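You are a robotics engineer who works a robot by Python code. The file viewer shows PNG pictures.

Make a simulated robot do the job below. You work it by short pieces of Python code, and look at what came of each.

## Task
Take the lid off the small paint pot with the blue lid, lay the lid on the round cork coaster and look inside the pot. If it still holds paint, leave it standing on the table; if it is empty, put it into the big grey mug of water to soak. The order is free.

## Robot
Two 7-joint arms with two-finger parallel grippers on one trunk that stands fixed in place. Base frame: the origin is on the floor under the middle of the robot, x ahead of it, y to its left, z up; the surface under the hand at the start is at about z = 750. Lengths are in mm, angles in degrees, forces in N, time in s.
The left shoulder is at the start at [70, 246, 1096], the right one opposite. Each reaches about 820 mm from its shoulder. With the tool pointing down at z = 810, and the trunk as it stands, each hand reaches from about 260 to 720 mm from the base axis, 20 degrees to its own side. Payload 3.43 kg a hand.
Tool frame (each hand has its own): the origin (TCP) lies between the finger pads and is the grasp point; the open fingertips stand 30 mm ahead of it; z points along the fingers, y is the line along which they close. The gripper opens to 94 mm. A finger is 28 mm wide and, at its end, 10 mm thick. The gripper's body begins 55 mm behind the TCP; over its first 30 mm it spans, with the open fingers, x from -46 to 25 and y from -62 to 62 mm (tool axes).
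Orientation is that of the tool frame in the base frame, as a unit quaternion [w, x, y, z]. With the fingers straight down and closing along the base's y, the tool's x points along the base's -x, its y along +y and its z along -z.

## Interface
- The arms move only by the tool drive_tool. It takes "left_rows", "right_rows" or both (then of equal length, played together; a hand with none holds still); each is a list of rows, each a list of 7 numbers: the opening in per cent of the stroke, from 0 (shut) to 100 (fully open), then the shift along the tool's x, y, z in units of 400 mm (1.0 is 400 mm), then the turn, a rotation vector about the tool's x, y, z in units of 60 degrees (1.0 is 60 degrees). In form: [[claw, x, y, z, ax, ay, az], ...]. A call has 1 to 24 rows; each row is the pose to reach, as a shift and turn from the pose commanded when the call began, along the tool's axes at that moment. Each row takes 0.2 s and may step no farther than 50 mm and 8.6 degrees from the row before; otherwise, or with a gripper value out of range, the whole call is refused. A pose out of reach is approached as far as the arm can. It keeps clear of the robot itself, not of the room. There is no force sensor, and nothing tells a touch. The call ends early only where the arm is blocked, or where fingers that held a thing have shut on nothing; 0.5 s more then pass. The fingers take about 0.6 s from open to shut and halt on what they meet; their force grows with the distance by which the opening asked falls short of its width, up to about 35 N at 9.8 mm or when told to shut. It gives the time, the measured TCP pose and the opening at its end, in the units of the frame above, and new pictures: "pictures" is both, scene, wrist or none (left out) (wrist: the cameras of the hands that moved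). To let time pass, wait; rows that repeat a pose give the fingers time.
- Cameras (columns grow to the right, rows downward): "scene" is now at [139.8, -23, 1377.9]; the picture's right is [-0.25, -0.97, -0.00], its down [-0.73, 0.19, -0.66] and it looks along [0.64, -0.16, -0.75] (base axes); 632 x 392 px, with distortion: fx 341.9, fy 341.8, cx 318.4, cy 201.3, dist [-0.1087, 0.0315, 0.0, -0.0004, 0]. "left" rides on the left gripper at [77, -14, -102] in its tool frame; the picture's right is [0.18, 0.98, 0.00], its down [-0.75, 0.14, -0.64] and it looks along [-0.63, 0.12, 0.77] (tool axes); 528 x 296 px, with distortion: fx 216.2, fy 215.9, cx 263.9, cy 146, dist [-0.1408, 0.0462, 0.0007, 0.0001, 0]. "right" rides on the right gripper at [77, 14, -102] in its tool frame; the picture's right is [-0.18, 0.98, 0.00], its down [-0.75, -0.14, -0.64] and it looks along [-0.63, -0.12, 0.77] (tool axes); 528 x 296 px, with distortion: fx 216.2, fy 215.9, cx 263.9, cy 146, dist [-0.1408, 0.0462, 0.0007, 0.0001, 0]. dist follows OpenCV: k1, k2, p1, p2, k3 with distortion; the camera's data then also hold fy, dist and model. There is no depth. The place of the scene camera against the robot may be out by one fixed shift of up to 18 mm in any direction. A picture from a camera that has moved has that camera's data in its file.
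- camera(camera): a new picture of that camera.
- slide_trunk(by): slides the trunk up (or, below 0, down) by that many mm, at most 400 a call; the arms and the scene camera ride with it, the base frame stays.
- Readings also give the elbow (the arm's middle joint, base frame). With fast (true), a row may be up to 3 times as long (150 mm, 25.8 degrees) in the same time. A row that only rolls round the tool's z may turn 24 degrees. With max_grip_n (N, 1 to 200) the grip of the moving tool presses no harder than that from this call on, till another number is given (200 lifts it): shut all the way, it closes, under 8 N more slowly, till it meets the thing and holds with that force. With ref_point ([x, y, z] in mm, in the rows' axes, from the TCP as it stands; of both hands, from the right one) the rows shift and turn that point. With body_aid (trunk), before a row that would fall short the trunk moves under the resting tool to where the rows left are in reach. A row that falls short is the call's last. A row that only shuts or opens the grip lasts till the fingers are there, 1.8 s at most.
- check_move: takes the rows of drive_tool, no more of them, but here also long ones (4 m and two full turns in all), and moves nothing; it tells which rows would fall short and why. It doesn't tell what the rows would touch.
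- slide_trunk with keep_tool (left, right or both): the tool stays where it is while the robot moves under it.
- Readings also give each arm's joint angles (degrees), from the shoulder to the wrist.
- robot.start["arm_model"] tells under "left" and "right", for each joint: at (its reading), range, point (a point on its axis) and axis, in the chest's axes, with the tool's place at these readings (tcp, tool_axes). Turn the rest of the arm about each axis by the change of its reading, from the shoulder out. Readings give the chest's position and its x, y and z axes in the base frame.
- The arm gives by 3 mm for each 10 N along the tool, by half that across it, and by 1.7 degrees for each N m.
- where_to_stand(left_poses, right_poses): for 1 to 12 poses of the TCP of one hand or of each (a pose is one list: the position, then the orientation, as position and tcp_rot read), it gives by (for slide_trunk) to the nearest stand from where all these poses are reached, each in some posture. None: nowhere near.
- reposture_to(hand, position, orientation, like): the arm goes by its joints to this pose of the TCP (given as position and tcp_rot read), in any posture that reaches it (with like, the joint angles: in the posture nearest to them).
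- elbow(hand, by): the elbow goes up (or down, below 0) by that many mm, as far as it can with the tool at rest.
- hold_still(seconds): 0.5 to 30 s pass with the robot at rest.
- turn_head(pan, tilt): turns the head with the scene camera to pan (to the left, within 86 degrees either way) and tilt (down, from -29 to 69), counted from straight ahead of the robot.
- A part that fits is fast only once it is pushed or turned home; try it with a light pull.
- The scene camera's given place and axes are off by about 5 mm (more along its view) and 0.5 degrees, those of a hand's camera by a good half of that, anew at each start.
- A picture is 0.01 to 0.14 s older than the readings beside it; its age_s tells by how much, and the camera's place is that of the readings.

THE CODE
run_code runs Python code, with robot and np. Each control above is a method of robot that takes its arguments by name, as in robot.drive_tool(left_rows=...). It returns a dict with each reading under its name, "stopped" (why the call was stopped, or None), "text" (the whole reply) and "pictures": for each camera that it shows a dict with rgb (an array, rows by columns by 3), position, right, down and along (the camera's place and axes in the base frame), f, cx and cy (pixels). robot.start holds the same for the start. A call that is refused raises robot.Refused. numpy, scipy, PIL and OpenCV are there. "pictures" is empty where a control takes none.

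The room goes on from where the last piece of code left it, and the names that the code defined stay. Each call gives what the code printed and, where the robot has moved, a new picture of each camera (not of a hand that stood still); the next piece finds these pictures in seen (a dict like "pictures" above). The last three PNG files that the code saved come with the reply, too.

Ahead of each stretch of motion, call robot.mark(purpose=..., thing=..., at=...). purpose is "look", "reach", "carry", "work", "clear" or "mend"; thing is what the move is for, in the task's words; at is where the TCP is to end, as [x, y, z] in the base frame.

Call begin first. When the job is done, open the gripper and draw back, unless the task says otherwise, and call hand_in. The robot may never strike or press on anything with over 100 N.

Request:
begin()

```text
The code runs in /workdir/runs/start0.
time_s: 0.0
left_position: [508.3, 106.4, 1109.1]
left_tcp_rot: [-0.001, 0.0, 1.0, 0.0]
left_gripper_width: 93.8
left_joint angles: [152.5, 10.1, 34.7, 84.2, 4.6, -93.7, 61.5]
left_elbow: [223.4, 281.5, 1339.4]
right_position: [457.6, -309.1, 1134.5]
right_tcp_rot: [-0.001, 0.001, 1.0, 0.0]
right_gripper_width: 94.1
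right_joint angles: [133.0, 60.7, 74.7, 98.5, 60.0, 140.3, 164.9]
right_elbow: [197.1, -486.2, 1203.3]
trunk travel left (down, up): [-676.0, 164.0]
chest position: [1.6, 0.5, 1094.8]
chest axes: [[1.0, -0.0002, -0.0001], [0.0002, 1.0, 0.0001], [0.0001, -0.0001, 1.0]]
head pan, tilt: [-14.3, 48.7]
at 0 s; pictures: scene, right, left
```

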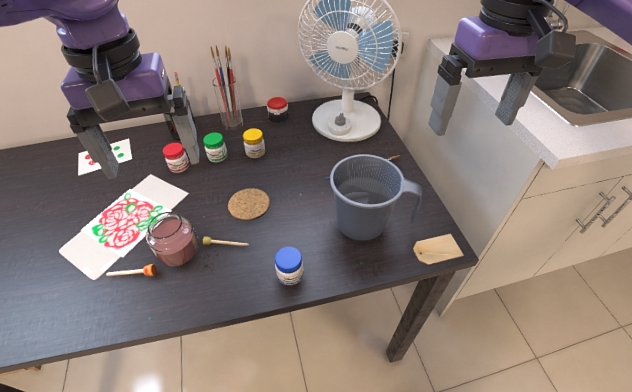

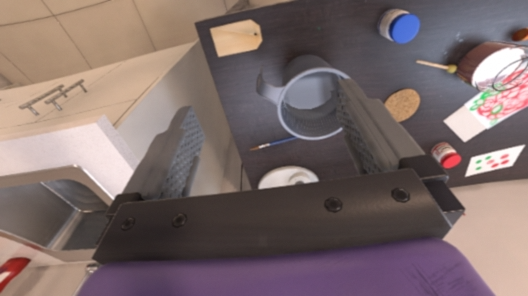

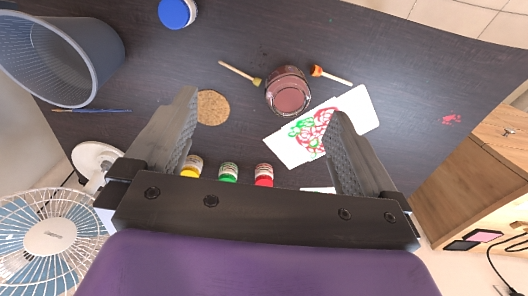

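```python
import cv2, json
from PIL import Image
S=robot.start
for k,v in S.items():
    if k not in('pictures','text'): print(k,v)
for n,p in S['pictures'].items():
    print(n,{k:v for k,v in p.items() if k!='rgb'})
    im=Image.fromarray(p['rgb']); im.resize((im.width*3,im.height*3),Image.LANCZOS).save(f'{n}0.png')
```

```text
stopped None
time_s 0.0
left_position [508.3, 106.4, 1109.1]
left_tcp_rot [-0.001, 0.0, 1.0, 0.0]
left_gripper_width 93.8
left_joint angles [152.5, 10.1, 34.7, 84.2, 4.6, -93.7, 61.5]
left_elbow [223.4, 281.5, 1339.4]
right_position [457.6, -309.1, 1134.5]
right_tcp_rot [-0.001, 0.001, 1.0, 0.0]
right_gripper_width 94.1
right_joint angles [133.0, 60.7, 74.7, 98.5, 60.0, 140.3, 164.9]
right_elbow [197.1, -486.2, 1203.3]
trunk travel left (down, up) [-676.0, 164.0]
chest position [1.6, 0.5, 1094.8]
chest axes [[1.0, -0.0002, -0.0001], [0.0002, 1.0, 0.0001], [0.0001, -0.0001, 1.0]]
head pan, tilt [-14.3, 48.7]
arm_model {'left': {'at': [152.53, 10.07, 34.68, 84.17, 4.61, -93.73, 61.52], 'range': [[-66.0, 170.0], [-23.0, 147.0], [-147.0, 147.0], [2.0, 144.0], [-164.0, 164.0], [-164.0, 164.0], [-172.0, 172.0]], 'point': [[69.8, 177.2, 0.1], [69.8, 246.4, 0.1], [109.3, 261.6, 75.9], [224.3, 280.4, 244.4], [322.9, 229.5, 249.5], [508.9, 106.8, 203.9], [508.9, 106.8, 148.9]], 'axis': [[0.0, -1.0, 0.0001], [-0.8873, 0.0001, 0.4612], [-0.4541, -0.1749, -0.8736], [0.4386, 0.8096, -0.3901], [-0.8176, 0.5396, 0.2006], [-0.7616, -0.4128, 0.4996], [-0.0008, 0.0001, 1.0]], 'slides': [False, False, False, False, False, False, False], 'tcp': [509.0, 106.8, 13.9], 'tool_axes': [[-1.0, 0.0, -0.0008], [0.0, 1.0, -0.0001], [0.0008, -0.0001, -1.0]]}, 'right': {'at': [132.99, 60.73, 74.65, 98.46, 59.95, 140.27, 164.89], 'range': [[-66.0, 170.0], [-23.0, 147.0], [-147.0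, 147.0], [2.0, 144.0], [-164.0, 164.0], [-164.0, 164.0], [-172.0, 172.0]], 'point': [[69.8, -176.9, 0.1], [69.8, -246.2, 0.1], [100.9, -321.9, 29.1], [197.0, -484.7, 108.0], [289.6, -444.6, 154.4], [456.6, -309.3, 228.7], [456.6, -309.3, 173.7]], 'axis': [[0.0, -1.0, 0.0001], [0.682, -0.0001, -0.7313], [0.3576, -0.8723, 0.3336], [-0.4888, 0.1295, 0.8627], [0.7345, 0.5947, 0.3269], [0.2265, 0.836, -0.4998], [0.0002, 0.0004, -1.0]], 'slides': [False, False, False, False, False, False, False], 'tcp': [456.6, -309.3, 38.7], 'tool_axes': [[-1.0, 0.0007, -0.0002], [0.0007, 1.0, 0.0004], [0.0002, 0.0004, -1.0]]}}
scene {'position': array([ 139.8,  -23. , 1377.9]), 'right': array([-2.471e-01, -9.690e-01, -1.000e-04]), 'down': array([-0.7281,  0.1857, -0.6598]), 'along': array([ 0.6394, -0.163 , -0.7514]), 'f': 341.9, 'cx': 318.4, 'cy': 201.3, 'fy': 341.8, 'dist': array([-0.1087,  0.0315,  0.    , -0.0004,  0.    ]), 'model': 'radial', 'age_s': 0.026}
right {'position': array([ 379.5, -295.9, 1237. ]), 'right': array([ 1.850e-01,  9.827e-01, -7.000e-04]), 'down': array([ 0.754 , -0.1416,  0.6413]), 'along': array([ 0.6302, -0.1192, -0.7673]), 'f': 216.2, 'cx': 263.9, 'cy': 146.0, 'fy': 215.9, 'dist': array([-1.408e-01,  4.620e-02,  7.000e-04,  1.000e-04,  0.000e+00]), 'model': 'radial', 'age_s': 0.03}
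left {'position': array([ 432.5,   91.6, 1211.8]), 'right': array([-1.835e-01,  9.830e-01, -2.000e-04]), 'down': array([0.754 , 0.1408, 0.6416]), 'along': array([ 0.6308,  0.1176, -0.767 ]), 'f': 216.2, 'cx': 263.9, 'cy': 146.0, 'fy': 215.9, 'dist': array([-1.408e-01,  4.620e-02,  7.000e-04,  1.000e-04,  0.000e+00]), 'model': 'radial', 'age_s': 0.045}
at 0 s; pictures: scene0.png, right0.png, left0.png
```

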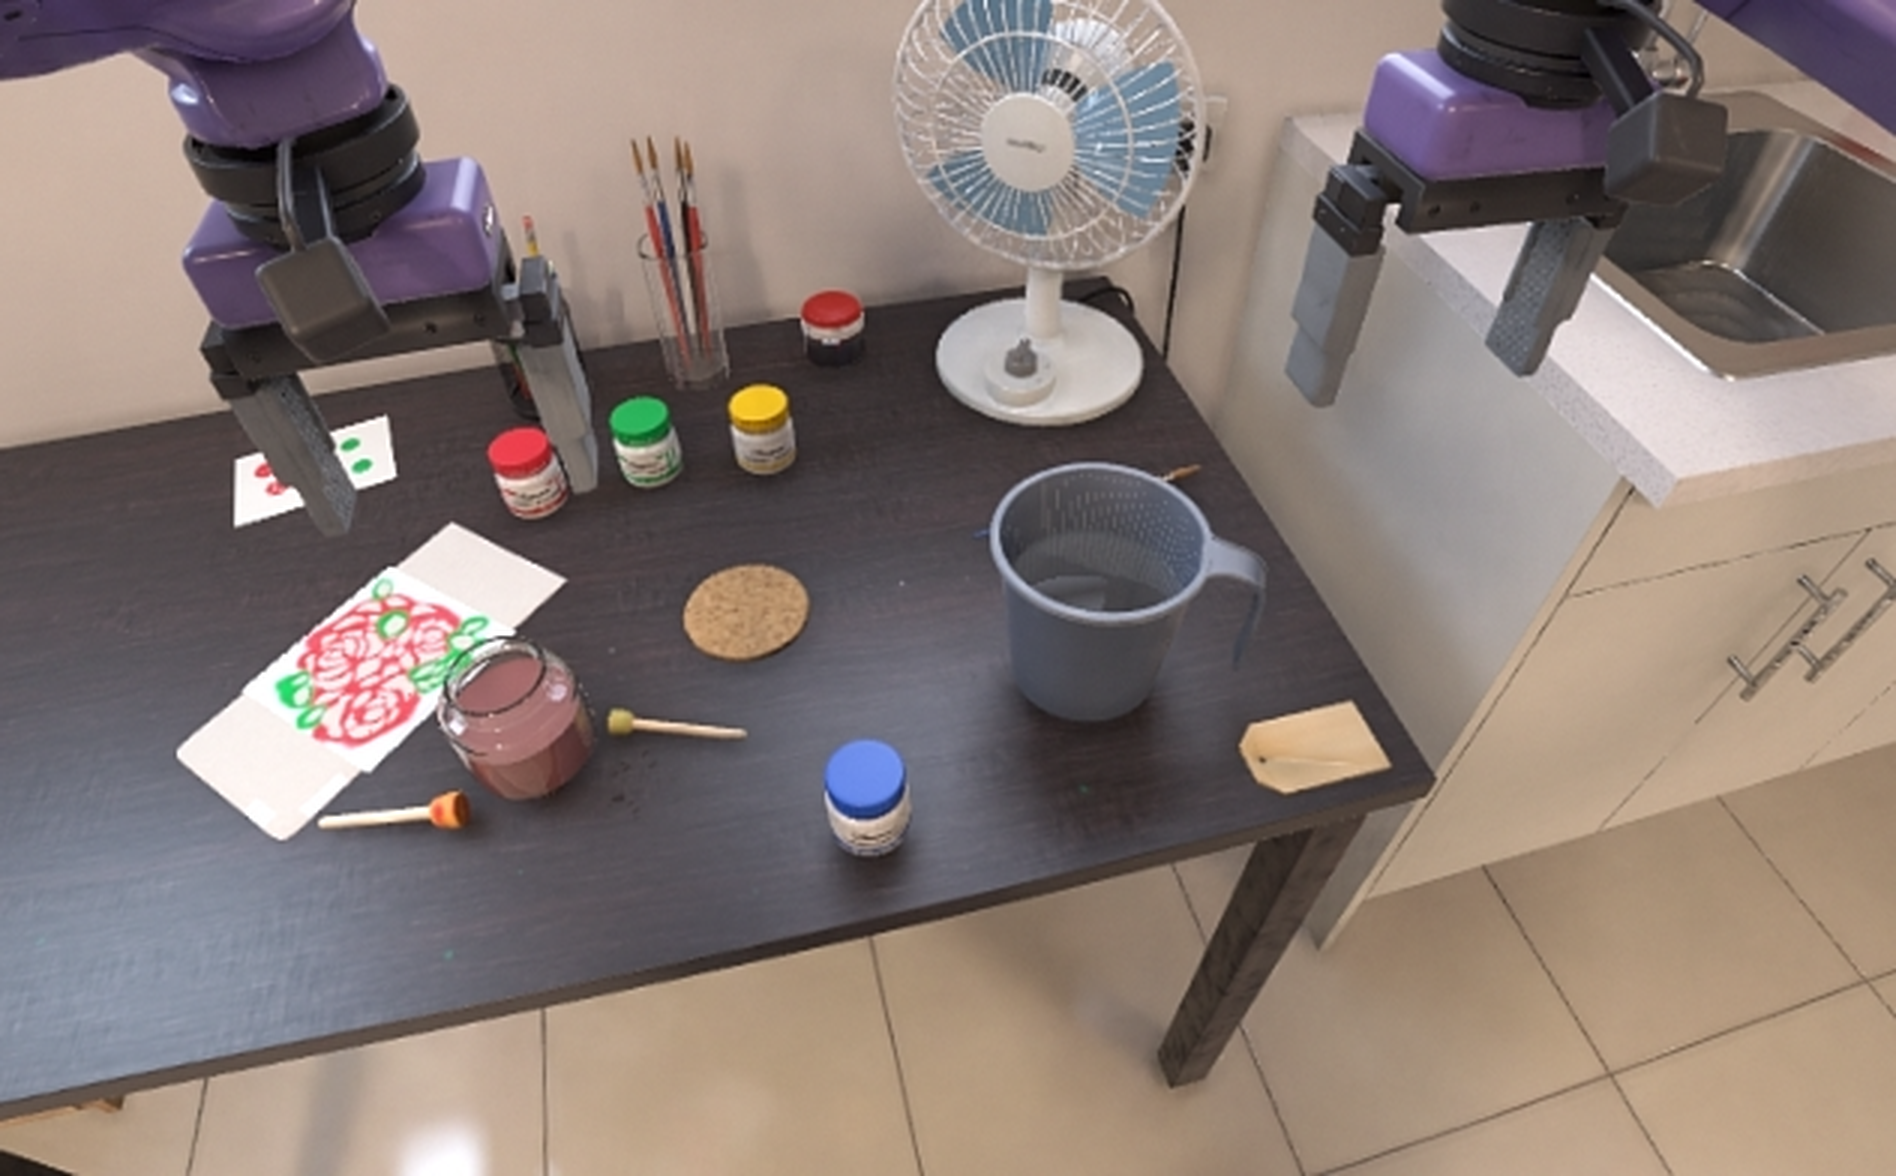

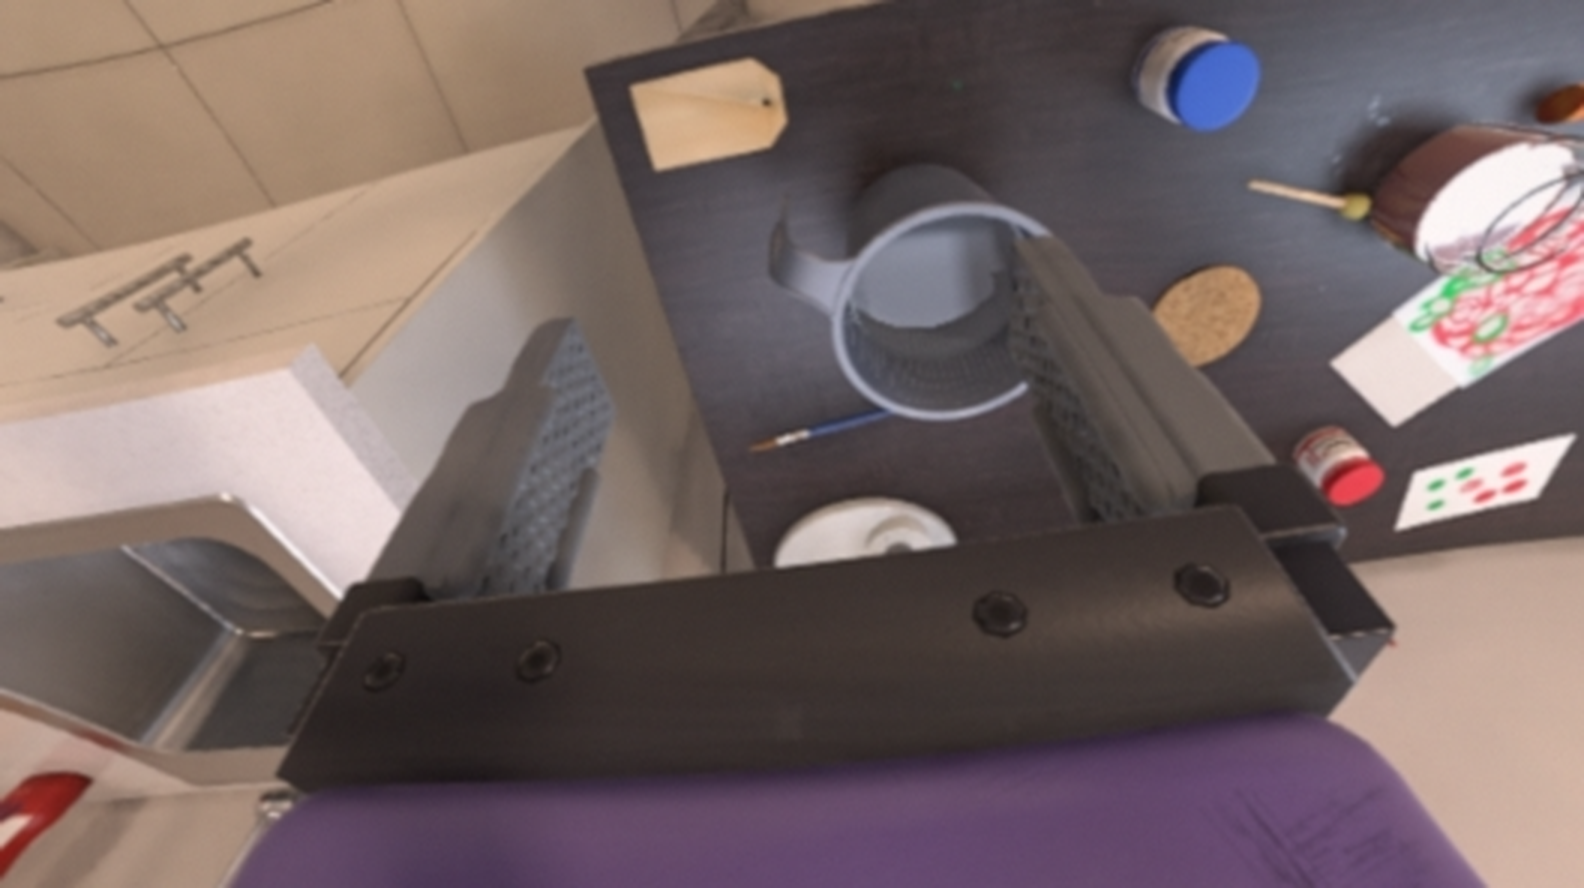

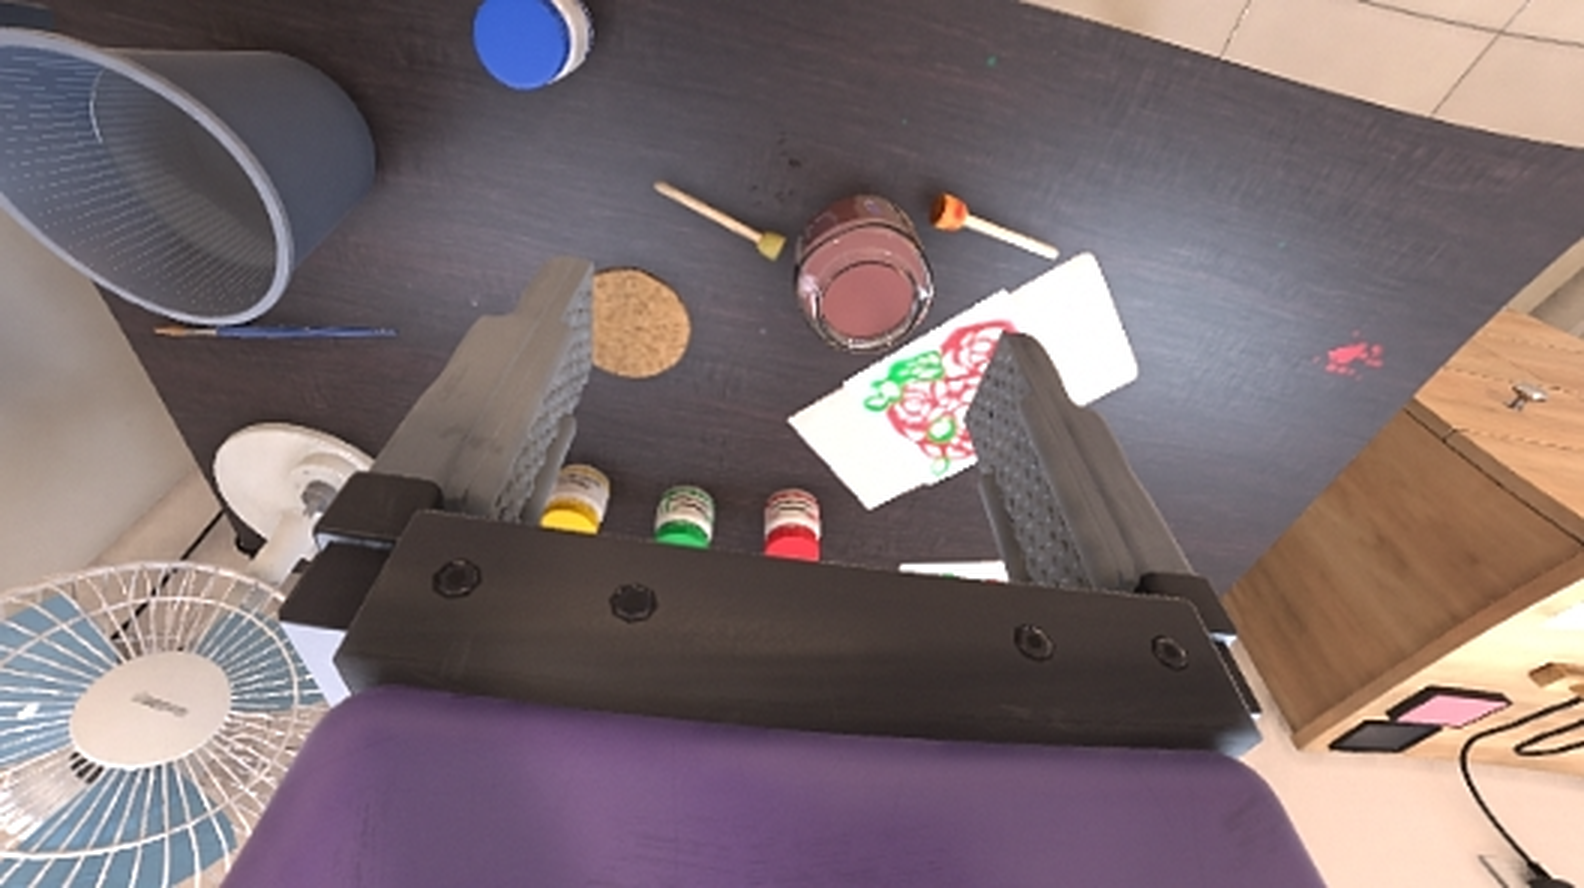

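```python
from scipy.spatial.transform import Rotation as Rot, Slerp
from scipy.optimize import least_squares
np.set_printoptions(precision=2,suppress=True,linewidth=150)
def K(p): return np.array([[p['f'],0,p['cx']],[0,p['fy'],p['cy']],[0,0,1.]])
def CM(p): return np.array([p['right'],p['down'],p['along']]).T
def ray(p,uv):
    x=cv2.undistortPointsIter(np.array([[uv]],float),K(p),np.array(p['dist']),None,None,(3,100,1e-8))[0,0]
    d=CM(p)@np.array([x[0],x[1],1]); return np.array(p['position']),d/np.linalg.norm(d)
def onz(p,uv,z):
    o,d=ray(p,uv); return o+d*(z-o[2])/d[2]
def proj(p,X):
    X=np.atleast_2d(X).astype(float); c=(X-p['position'])@CM(p)
    return cv2.projectPoints(c,np.zeros(3),np.zeros(3),K(p),np.array(p['dist']))[0][:,0]
def tri(obs):
    A=np.zeros((3,3));b=np.zeros(3);R=[ray(p,uv) for p,uv in obs]
    for o,d in R:
        M=np.eye(3)-np.outer(d,d);A+=M;b+=M@o
    X=np.linalg.solve(A,b)
    return X,[round(float(np.linalg.norm(np.cross(X-o,d))),1) for o,d in R]
def crop(p,box,s,name):
    im=Image.fromarray(p['rgb']).crop(box); im=im.resize((im.width*s,im.height*s),Image.BICUBIC); im.save(name); return im
P0=S['pictures']; sc,lc,rc=P0['scene'],P0['left'],P0['right']
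u=lambda a,b:((a+.5)/3-.5,(b+.5)/3-.5)
print('lid',tri([(sc,u(866,772)),(lc,u(517,39)),(rc,u(1219,86))]),tri([(lc,u(517,39)),(rc,u(1219,86))]))
print('dab tip',tri([(sc,u(745,734)),(lc,u(656,185)),(rc,u(1250,186))]),tri([(lc,u(656,185)),(rc,u(1250,186))]))
print('paper corner',tri([(sc,u(566,580)),(lc,u(789,420)),(rc,u(1332,364))]),tri([(lc,u(789,420)),(rc,u(1332,364))]))
print('paper corner2',tri([(sc,u(452,522)),(lc,u(869,510)),(rc,u(1395,426))]),tri([(lc,u(869,510)),(rc,u(1395,426))]))
print('green spot',tri([(sc,u(1082,790)),(rc,u(956,84))]))
print('green spot2',tri([(sc,u(449,954)),(lc,u(991,61))]))
print('tag',tri([(sc,u(1262,760)),(rc,u(766,102))]))
print('corner',tri([(sc,u(1435,775)),(rc,u(585,69))]))
for n,uv in dict(coaster=(746,610),cl=(684,612),cr=(809,608),mugbase=(1085,718),potbase=(872,856),jar=(530,798),e1=(0,1100),e2=(900,910)).items(): print(n,onz(sc,u(*uv),750))
crop(sc,(260,235,320,295),14,'a.png');crop(rc,(370,0,430,55),14,'b.png');crop(lc,(145,0,210,40),14,'c.png')
```

```text
lid (array([497.49, -50.99, 814.69]), [3.6, 5.5, 4.2]) (array([498.25, -49.25, 815.86]), [4.5, 4.5])
dab tip (array([590.36,  24.27, 754.83]), [3.6, 5.0, 2.7]) (array([590.87,  24.64, 757.9 ]), [3.5, 3.5])
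paper corner (array([780.76, 153.62, 755.35]), [2.6, 4.7, 2.5]) (array([781.12, 153.94, 756.76]), [3.5, 3.5])
paper corner2 (array([875.38, 253.15, 758.63]), [1.7, 5.3, 3.6]) (array([874.65, 252.03, 760.54]), [4.4, 4.4])
green spot (array([ 482.85, -201.34,  752.33]), [0.7, 0.7])
green spot2 (array([474.86, 238.2 , 729.92]), [2.0, 2.0])
tag (array([ 470.67, -333.08,  757.6 ]), [1.2, 1.2])
corner (array([ 423.95, -448.01,  760.76]), [1.0, 1.0])
coaster [711.08   8.09 750.  ]
cl [721.52  57.85 750.  ]
cr [700.48 -42.24 750.  ]
mugbase [ 541.72 -224.47  750.  ]
potbase [469.67 -48.49 750.  ]
jar [571.69 180.21 750.  ]
e1 [428.71 504.8  750.  ]
e2 [426.93 -58.45 750.  ]
at 0 s; pictures: a.png, b.png, c.png
```

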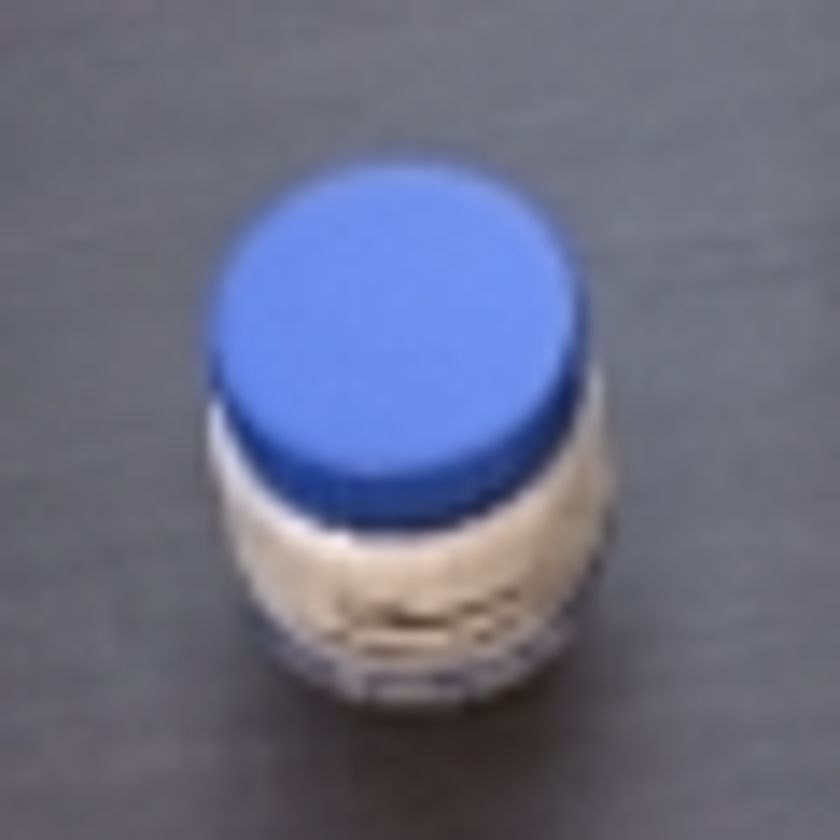

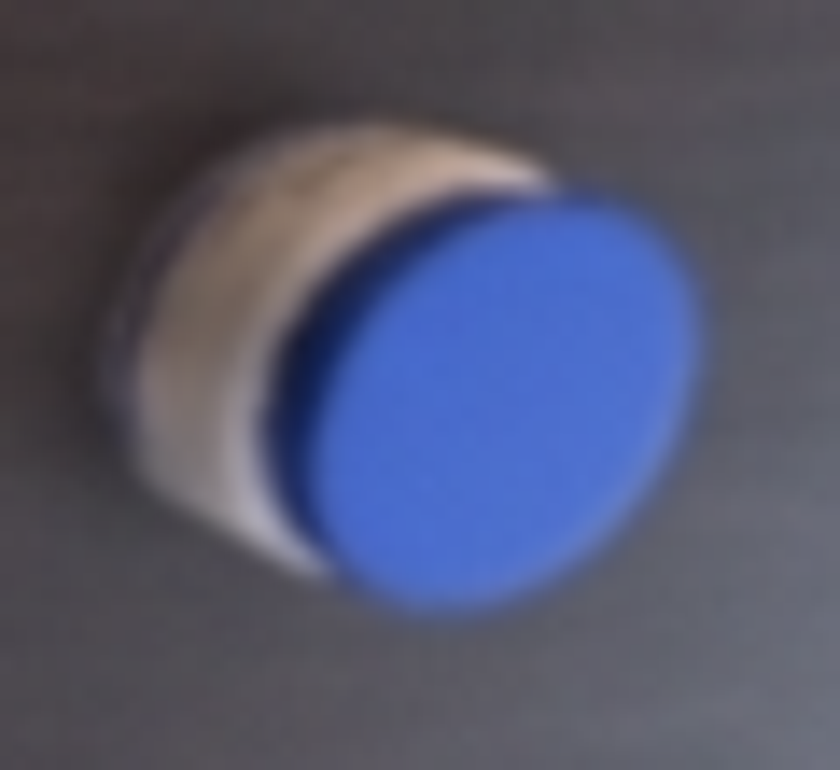

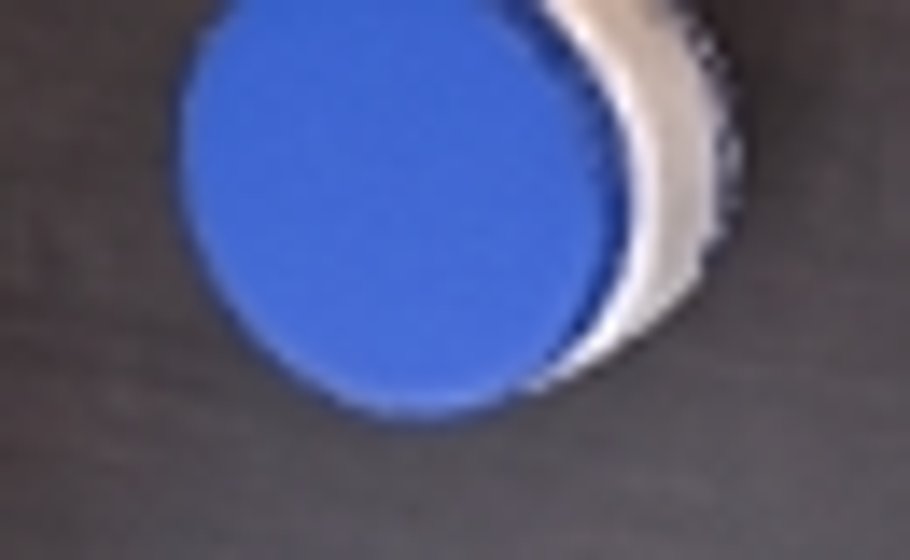

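```python
def q2R(q): return Rot.from_quat([q[1],q[2],q[3],q[0]])
def R2q(R): x,y,z,w=R.as_quat(); return [float(w),float(x),float(y),float(z)]
DOWN=q2R([0,0,1,0])
Rz=lambda a:Rot.from_euler('z',a,degrees=True)
Ry=lambda a:Rot.from_euler('y',a,degrees=True)
cmd={h:(np.array(S[h+'_position'],float),q2R(S[h+'_tcp_rot'])) for h in('left','right')}
def row(h,p,R,g):
    p0,R0=cmd[h]
    return [float(g)]+[float(v) for v in R0.inv().apply(np.array(p)-p0)/400]+[float(v) for v in (R0.inv()*R).as_rotvec(degrees=True)/60]
side=lambda pitch,az=0:Rz(az)*Ry(-(90-pitch))*DOWN
print(robot.check_move(left_rows=[row('left',[420,-30,900],side(35),100),row('left',[415,-50,790],side(10),100),row('left',[485,-50,777],side(10),100)])['text'])
for yaw in (0,20,40,60,90):
    print(yaw,robot.check_move(right_rows=[row('right',[497,-50,920],Rz(yaw)*DOWN,100),row('right',[497,-50,833],Rz(yaw)*DOWN,100)])['text'])
def lean(t,az,yaw): return Rz(az)*Ry(-t)*Rz(-az)*Rz(yaw)*DOWN
for t in (0,10,14,17,20,24):
    print(t,robot.where_to_stand(right_poses=[list(np.array([700,8,768.])-lean(t,22,22).apply([0,0,23]))+R2q(lean(t,22,22))])['text'])
```

```text
every row is in reach
0 every row is in reach
20 every row is in reach
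40 every row is in reach
60 every row is in reach
90 every row is in reach
0 by: None
10 by: None
14 by: None
17 by: None
20 by: None
24 by: -100.0
at 0 s; pictures: scene
```

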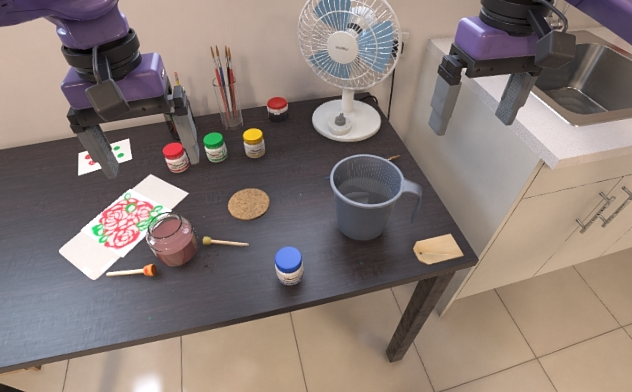

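```python
for h,az in(('right',22),('left',-21)):
  for t in (0,14,17,20,24,28,32):
    R=lean(t,az,az); p=np.array([700,8,768.])-R.apply([0,0,23])
    print(h,t,robot.check_move(**{h+'_rows':[row(h,[520,-50,900],Rz(az)*DOWN,100),row(h,p,R,100)]})['text'])
AM=S['arm_model']; chest=np.array(S['chest position'])
def fk(h,q,allp=False):
    m=AM[h]; R=Rot.identity(); t=np.zeros(3); pts=[]
    for a0,a,p,ax in zip(m['at'],q,m['point'],m['axis']):
        p=np.array(p); pts.append(R.apply(p)+t+chest)
        Ri=Rot.from_rotvec(np.array(ax)/np.linalg.norm(ax)*np.radians(a-a0)); ti=p-Ri.apply(p)
        t=R.apply(ti)+t; R=R*Ri
    P=R.apply(m['tcp'])+t+chest; RR=R*Rot.from_matrix(np.array(m['tool_axes']).T)
    return (P,RR,pts) if allp else (P,RR)
for q4 in(2,10,20,30,40,50):
    q=list(AM['right']['at']);q[3]=q4;pts=fk('right',q,1)[2];print(q4,np.linalg.norm(pts[5]-pts[1]))
```

```text
right 0 right hand would fall short: row 2 (row 2: the arm is stretched; short by 66.0 mm and 0.0 degrees; no clear posture reaches the last pose from here; with body_aid the robot looks for a place from which the rows are in reach)
right 14 right hand would fall short: row 2 (row 2: the arm is stretched; short by 16.0 mm and 1.0 degrees; the last pose is in reach with the trunk moved by -100.0 mm; with body_aid the robot looks for a place from which the rows are in reach)
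right 17 every row is in reach
right 20 every row is in reach
right 24 every row is in reach
right 28 every row is in reach
right 32 every row is in reach
left 0 left hand would fall short: row 2 (row 2: joint 2 at its end (1 is at the shoulder); short by 78.0 mm and 0.0 degrees; no clear posture reaches the last pose from here; with body_aid the robot looks for a place from which the rows are in reach)
left 14 left hand would fall short: row 2 (row 2: the arm is stretched; short by 12.0 mm and 1.0 degrees; the last pose is in reach with the trunk moved by -50.0 mm; with body_aid the robot looks for a place from which the rows are in reach)
left 17 every row is in reach
left 20 every row is in reach
left 24 every row is in reach
left 28 every row is in reach
left 32 every row is in reach
2 624.8943177042378
10 626.7664651283261
20 624.8348249621441
30 618.1723585004445
40 606.830577500519
50 590.897255800671
at 0 s; pictures: scene
```

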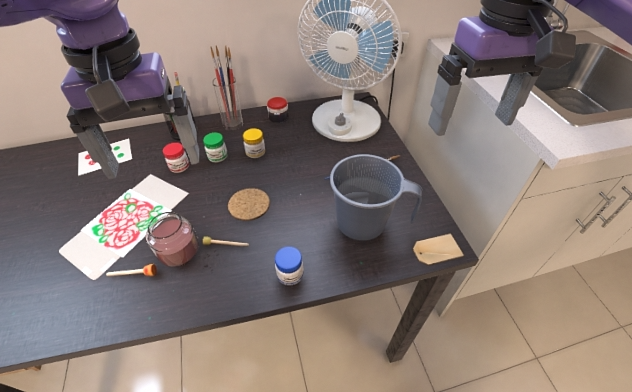

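```python
from scipy.interpolate import PchipInterpolator, CubicSpline
from scipy.spatial.transform import RotationSpline
grip={'left':100.,'right':100.}
def prof(n,a=0.25):
    t=np.linspace(0,1,n+1)[1:]; v=1/(1-a)
    return np.where(t<a,v*t*t/(2*a),np.where(t>1-a,1-v*(1-t)**2/(2*a),v*(t-a/2)))
def dense(h,wps,mm,dg):
    W=[(cmd[h][0],cmd[h][1],grip[h])]+[(np.array(p,float),R,g) for p,R,g in wps]
    s=[0]
    for a,b in zip(W,W[1:]): s.append(s[-1]+max(np.linalg.norm(b[0]-a[0])/mm,np.degrees((a[1].inv()*b[1]).magnitude())/dg,1e-3))
    s=np.array(s); P=PchipInterpolator(s,np.array([w[0] for w in W])); RS=Slerp(s,Rot.concatenate([w[1] for w in W]))
    f=lambda t:(P(min(t,s[-1])),RS(min(t,s[-1])),float(np.interp(t,s,[w[2] for w in W])))
    tt=np.linspace(0,s[-1],200); pp=P(tt); rr=RS(np.minimum(tt,s[-1]))
    c=np.r_[0,np.cumsum(np.maximum(np.maximum(np.linalg.norm(np.diff(pp,axis=0),axis=1)/mm,np.degrees((rr[:-1].inv()*rr[1:]).magnitude())/dg),1e-9))]
    return (lambda x:f(np.interp(x*c[-1],c,tt))),c[-1]
def plan(mm=42,dg=7.8,n=None,**hw):
    D={h:dense(h,w,mm,dg) for h,w in hw.items()}
    n=n or max(2,int(np.ceil(max(d[1] for d in D.values())/0.75)))
    return {h:[D[h][0](x) for x in prof(n)] for h in D}
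def chk(pl): return robot.check_move(**{h+'_rows':[row(h,*w) for w in ws] for h,ws in pl.items()})['text']
log=[]
def go(pl,pictures='none',**kw):
    r=robot.drive_tool(**{h+'_rows':[row(h,*w) for w in ws] for h,ws in pl.items()},**({} if pictures=='none' else dict(pictures=pictures)),**kw)
    for h,ws in pl.items(): cmd[h]=(np.array(ws[-1][0],float),ws[-1][1]); grip[h]=ws[-1][2]
    log.append(r); rep(r); return r
def rep(r):
    print('t',r['time_s'],'stopped',r['stopped'],'chest',r.get('chest position'))
    for h in('left','right'):
        print(' ',h,r[h+'_position'],'err',np.array(r[h+'_position'])-cmd[h][0],'rot',(q2R(r[h+'_tcp_rot'])*cmd[h][1].inv()).as_rotvec(degrees=True),'w',r[h+'_gripper_width'],'q',r[h+'_joint angles'],'elbow',r[h+'_elbow'])
pl=plan(left=[([430,-10,890],side(38),100)],right=[([488,-115,985],Rz(35)*DOWN,85)])
c=chk(pl);print(len(pl['left']),c)
if c.startswith('every'):
    robot.mark(purpose='reach',thing='small paint pot with the blue lid',at=[485,-50,777])
    r=go(pl)
```

```text
9 every row is in reach
t 3.1 stopped None chest [1.5, 0.4, 1094.8]
  left [431.2, -11.9, 890.5] err [ 1.2 -1.9  0.5] rot [-0.15 -0.1   0.05] w 93.8 q [139.5, -12.2, 47.2, 124.9, -101.1, -68.3, 165.6] elbow [262.4, 166.7, 1293.6]
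  right [487.4, -114.4, 984.4] err [-0.6  0.6 -0.6] rot [-0.14  0.07  0.17] w 80.1 q [106.9, 37.4, 82.8, 100.8, 67.9, 110.5, 171.8] elbow [308.6, -398.2, 1162.7]
at 3 s; pictures: scene, right, left
```

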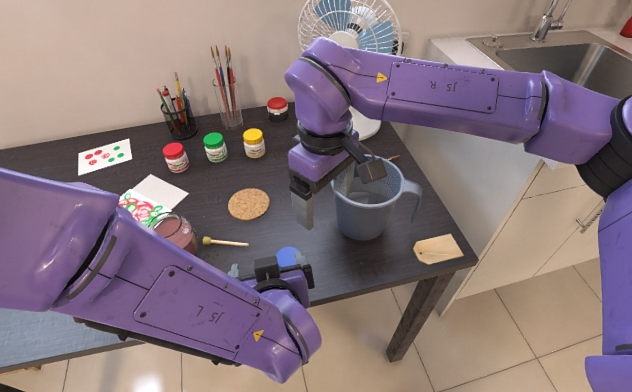

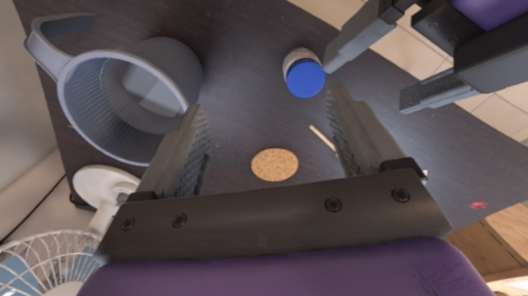

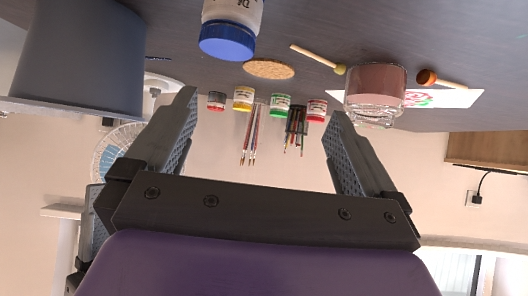

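```python
P1=dict(seen)
def big(p,name,s=3):
    im=Image.fromarray(p['rgb']); im.resize((im.width*s,im.height*s),Image.LANCZOS).save(name)
big(P1['left'],'a.png');big(P1['right'],'b.png');crop(P1['left'],(185,0,305,85),10,'c.png')
for n,p in P1.items(): print(n,p['position'],p['along'])
```

```text
scene [ 139.7  -23.1 1378. ] [ 0.64 -0.16 -0.75]
right [ 416.2 -148.  1087.6] [ 0.58  0.26 -0.77]
left [303.5 -24.4 892.3] [0.99 0.12 0.03]
at 3 s; pictures: a.png, b.png, c.png
```

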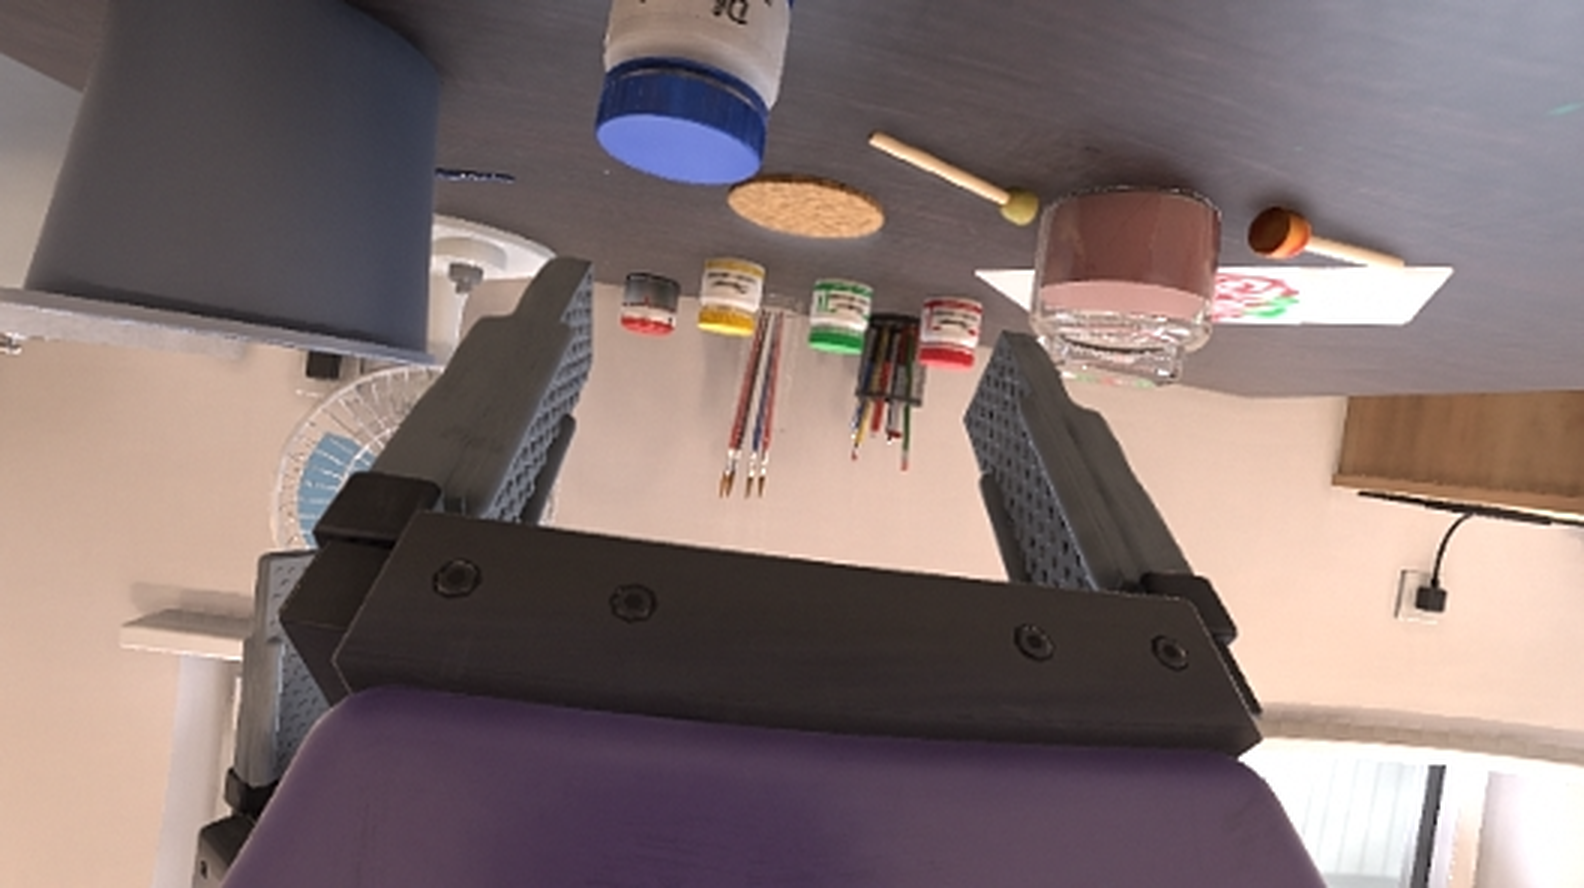

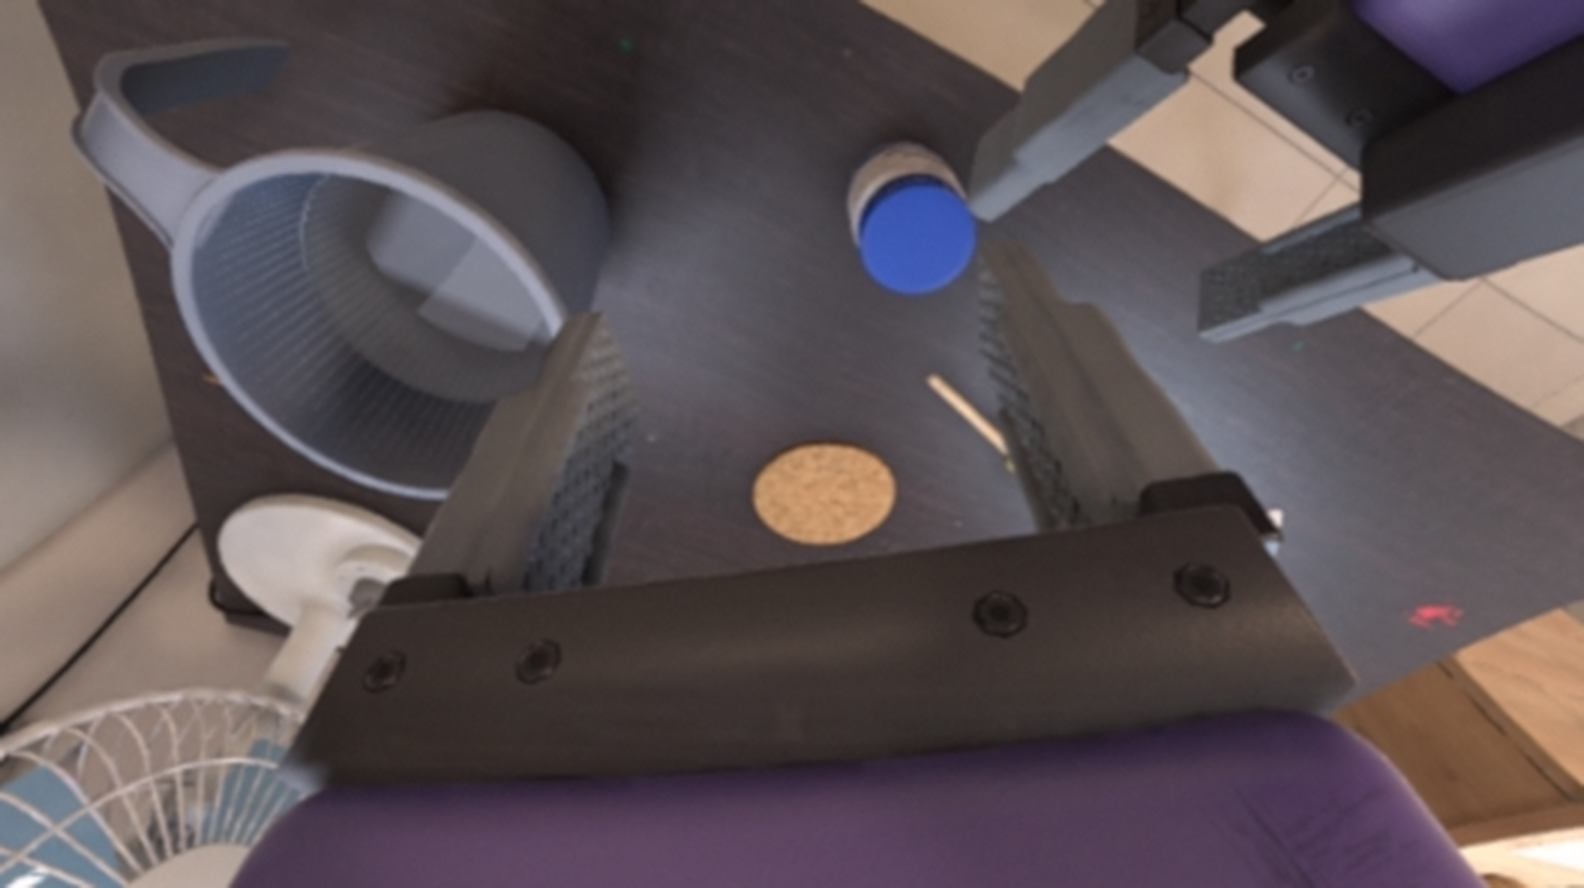

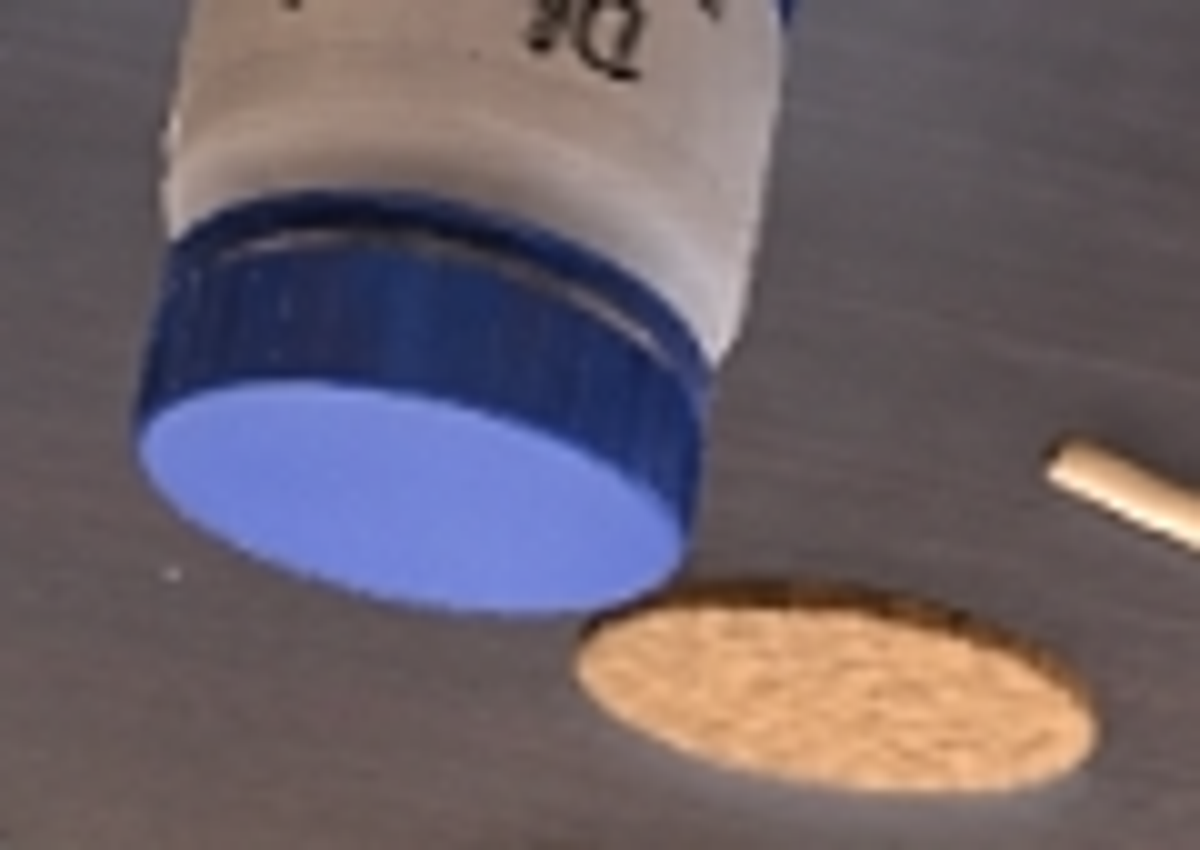

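```python
r1=log[-1]
def toolpose(r,h): return np.array(r[h+'_position']),q2R(r[h+'_tcp_rot'])
for nm,p,r,h in(('L0',lc,S,'left'),('R0',rc,S,'right'),('R1',P1['right'],r1,'right'),('R1 sees left',P1['right'],r1,'left'),('S sees left',sc,S,'left'),('S sees right',sc,S,'right')):
    t,R=toolpose(r,h); w=r[h+'_gripper_width']/2
    X=R.apply([[14,-w,30],[-14,-w,30],[14,w,30],[-14,w,30]])+t
    print(nm,((proj(p,X)+.5)*3-.5).round().tolist())
def circ(c,rad,n=72):
    a=np.linspace(0,2*np.pi,n,endpoint=False); return np.c_[c[0]+rad*np.cos(a),c[1]+rad*np.sin(a),np.full(n,c[2])]
def over(p,box,s,name,curves=(),pts=()):
    im=np.array(Image.fromarray(p['rgb']).crop(box).resize(((box[2]-box[0])*s,(box[3]-box[1])*s),Image.BICUBIC))
    f=lambda X:((proj(p,X)-box[:2]+.5)*s-.5)
    for C in curves: cv2.polylines(im,[f(C).round().astype(np.int32)],True,(255,255,0),1)
    for X in pts:
        for q in f(X): cv2.circle(im,tuple(int(round(v)) for v in q),3,(255,0,0),-1)
    Image.fromarray(im).save(name)
def tips(r,h):
    t,R=toolpose(r,h); w=r[h+'_gripper_width']/2
    return R.apply([[x,s*(w+d),30] for s in(-1,1) for d in(0,10) for x in(14,-14)])+t
over(lc,(150,60,380,170),7,'a.png',pts=[tips(S,'left')])
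over(P1['right'],(160,30,450,160),6,'b.png',pts=[tips(r1,'left'),tips(r1,'right')])
over(sc,(70,90,540,200),4,'c.png',pts=[tips(S,'left'),tips(S,'right')])
```

```text
L0 [[595.0, 241.0], [595.0, 348.0], [1005.0, 311.0], [964.0, 405.0]]
R0 [[591.0, 319.0], [630.0, 412.0], [1000.0, 250.0], [999.0, 356.0]]
R1 [[619.0, 311.0], [656.0, 405.0], [967.0, 251.0], [970.0, 357.0]]
R1 sees left [[994.0, 162.0], [982.0, 228.0], [1187.0, 271.0], [1183.0, 334.0]]
S sees left [[570.0, 500.0], [570.0, 459.0], [351.0, 539.0], [360.0, 496.0]]
S sees right [[1497.0, 381.0], [1463.0, 346.0], [1316.0, 409.0], [1287.0, 372.0]]
at 3 s; pictures: a.png, b.png, c.png
```

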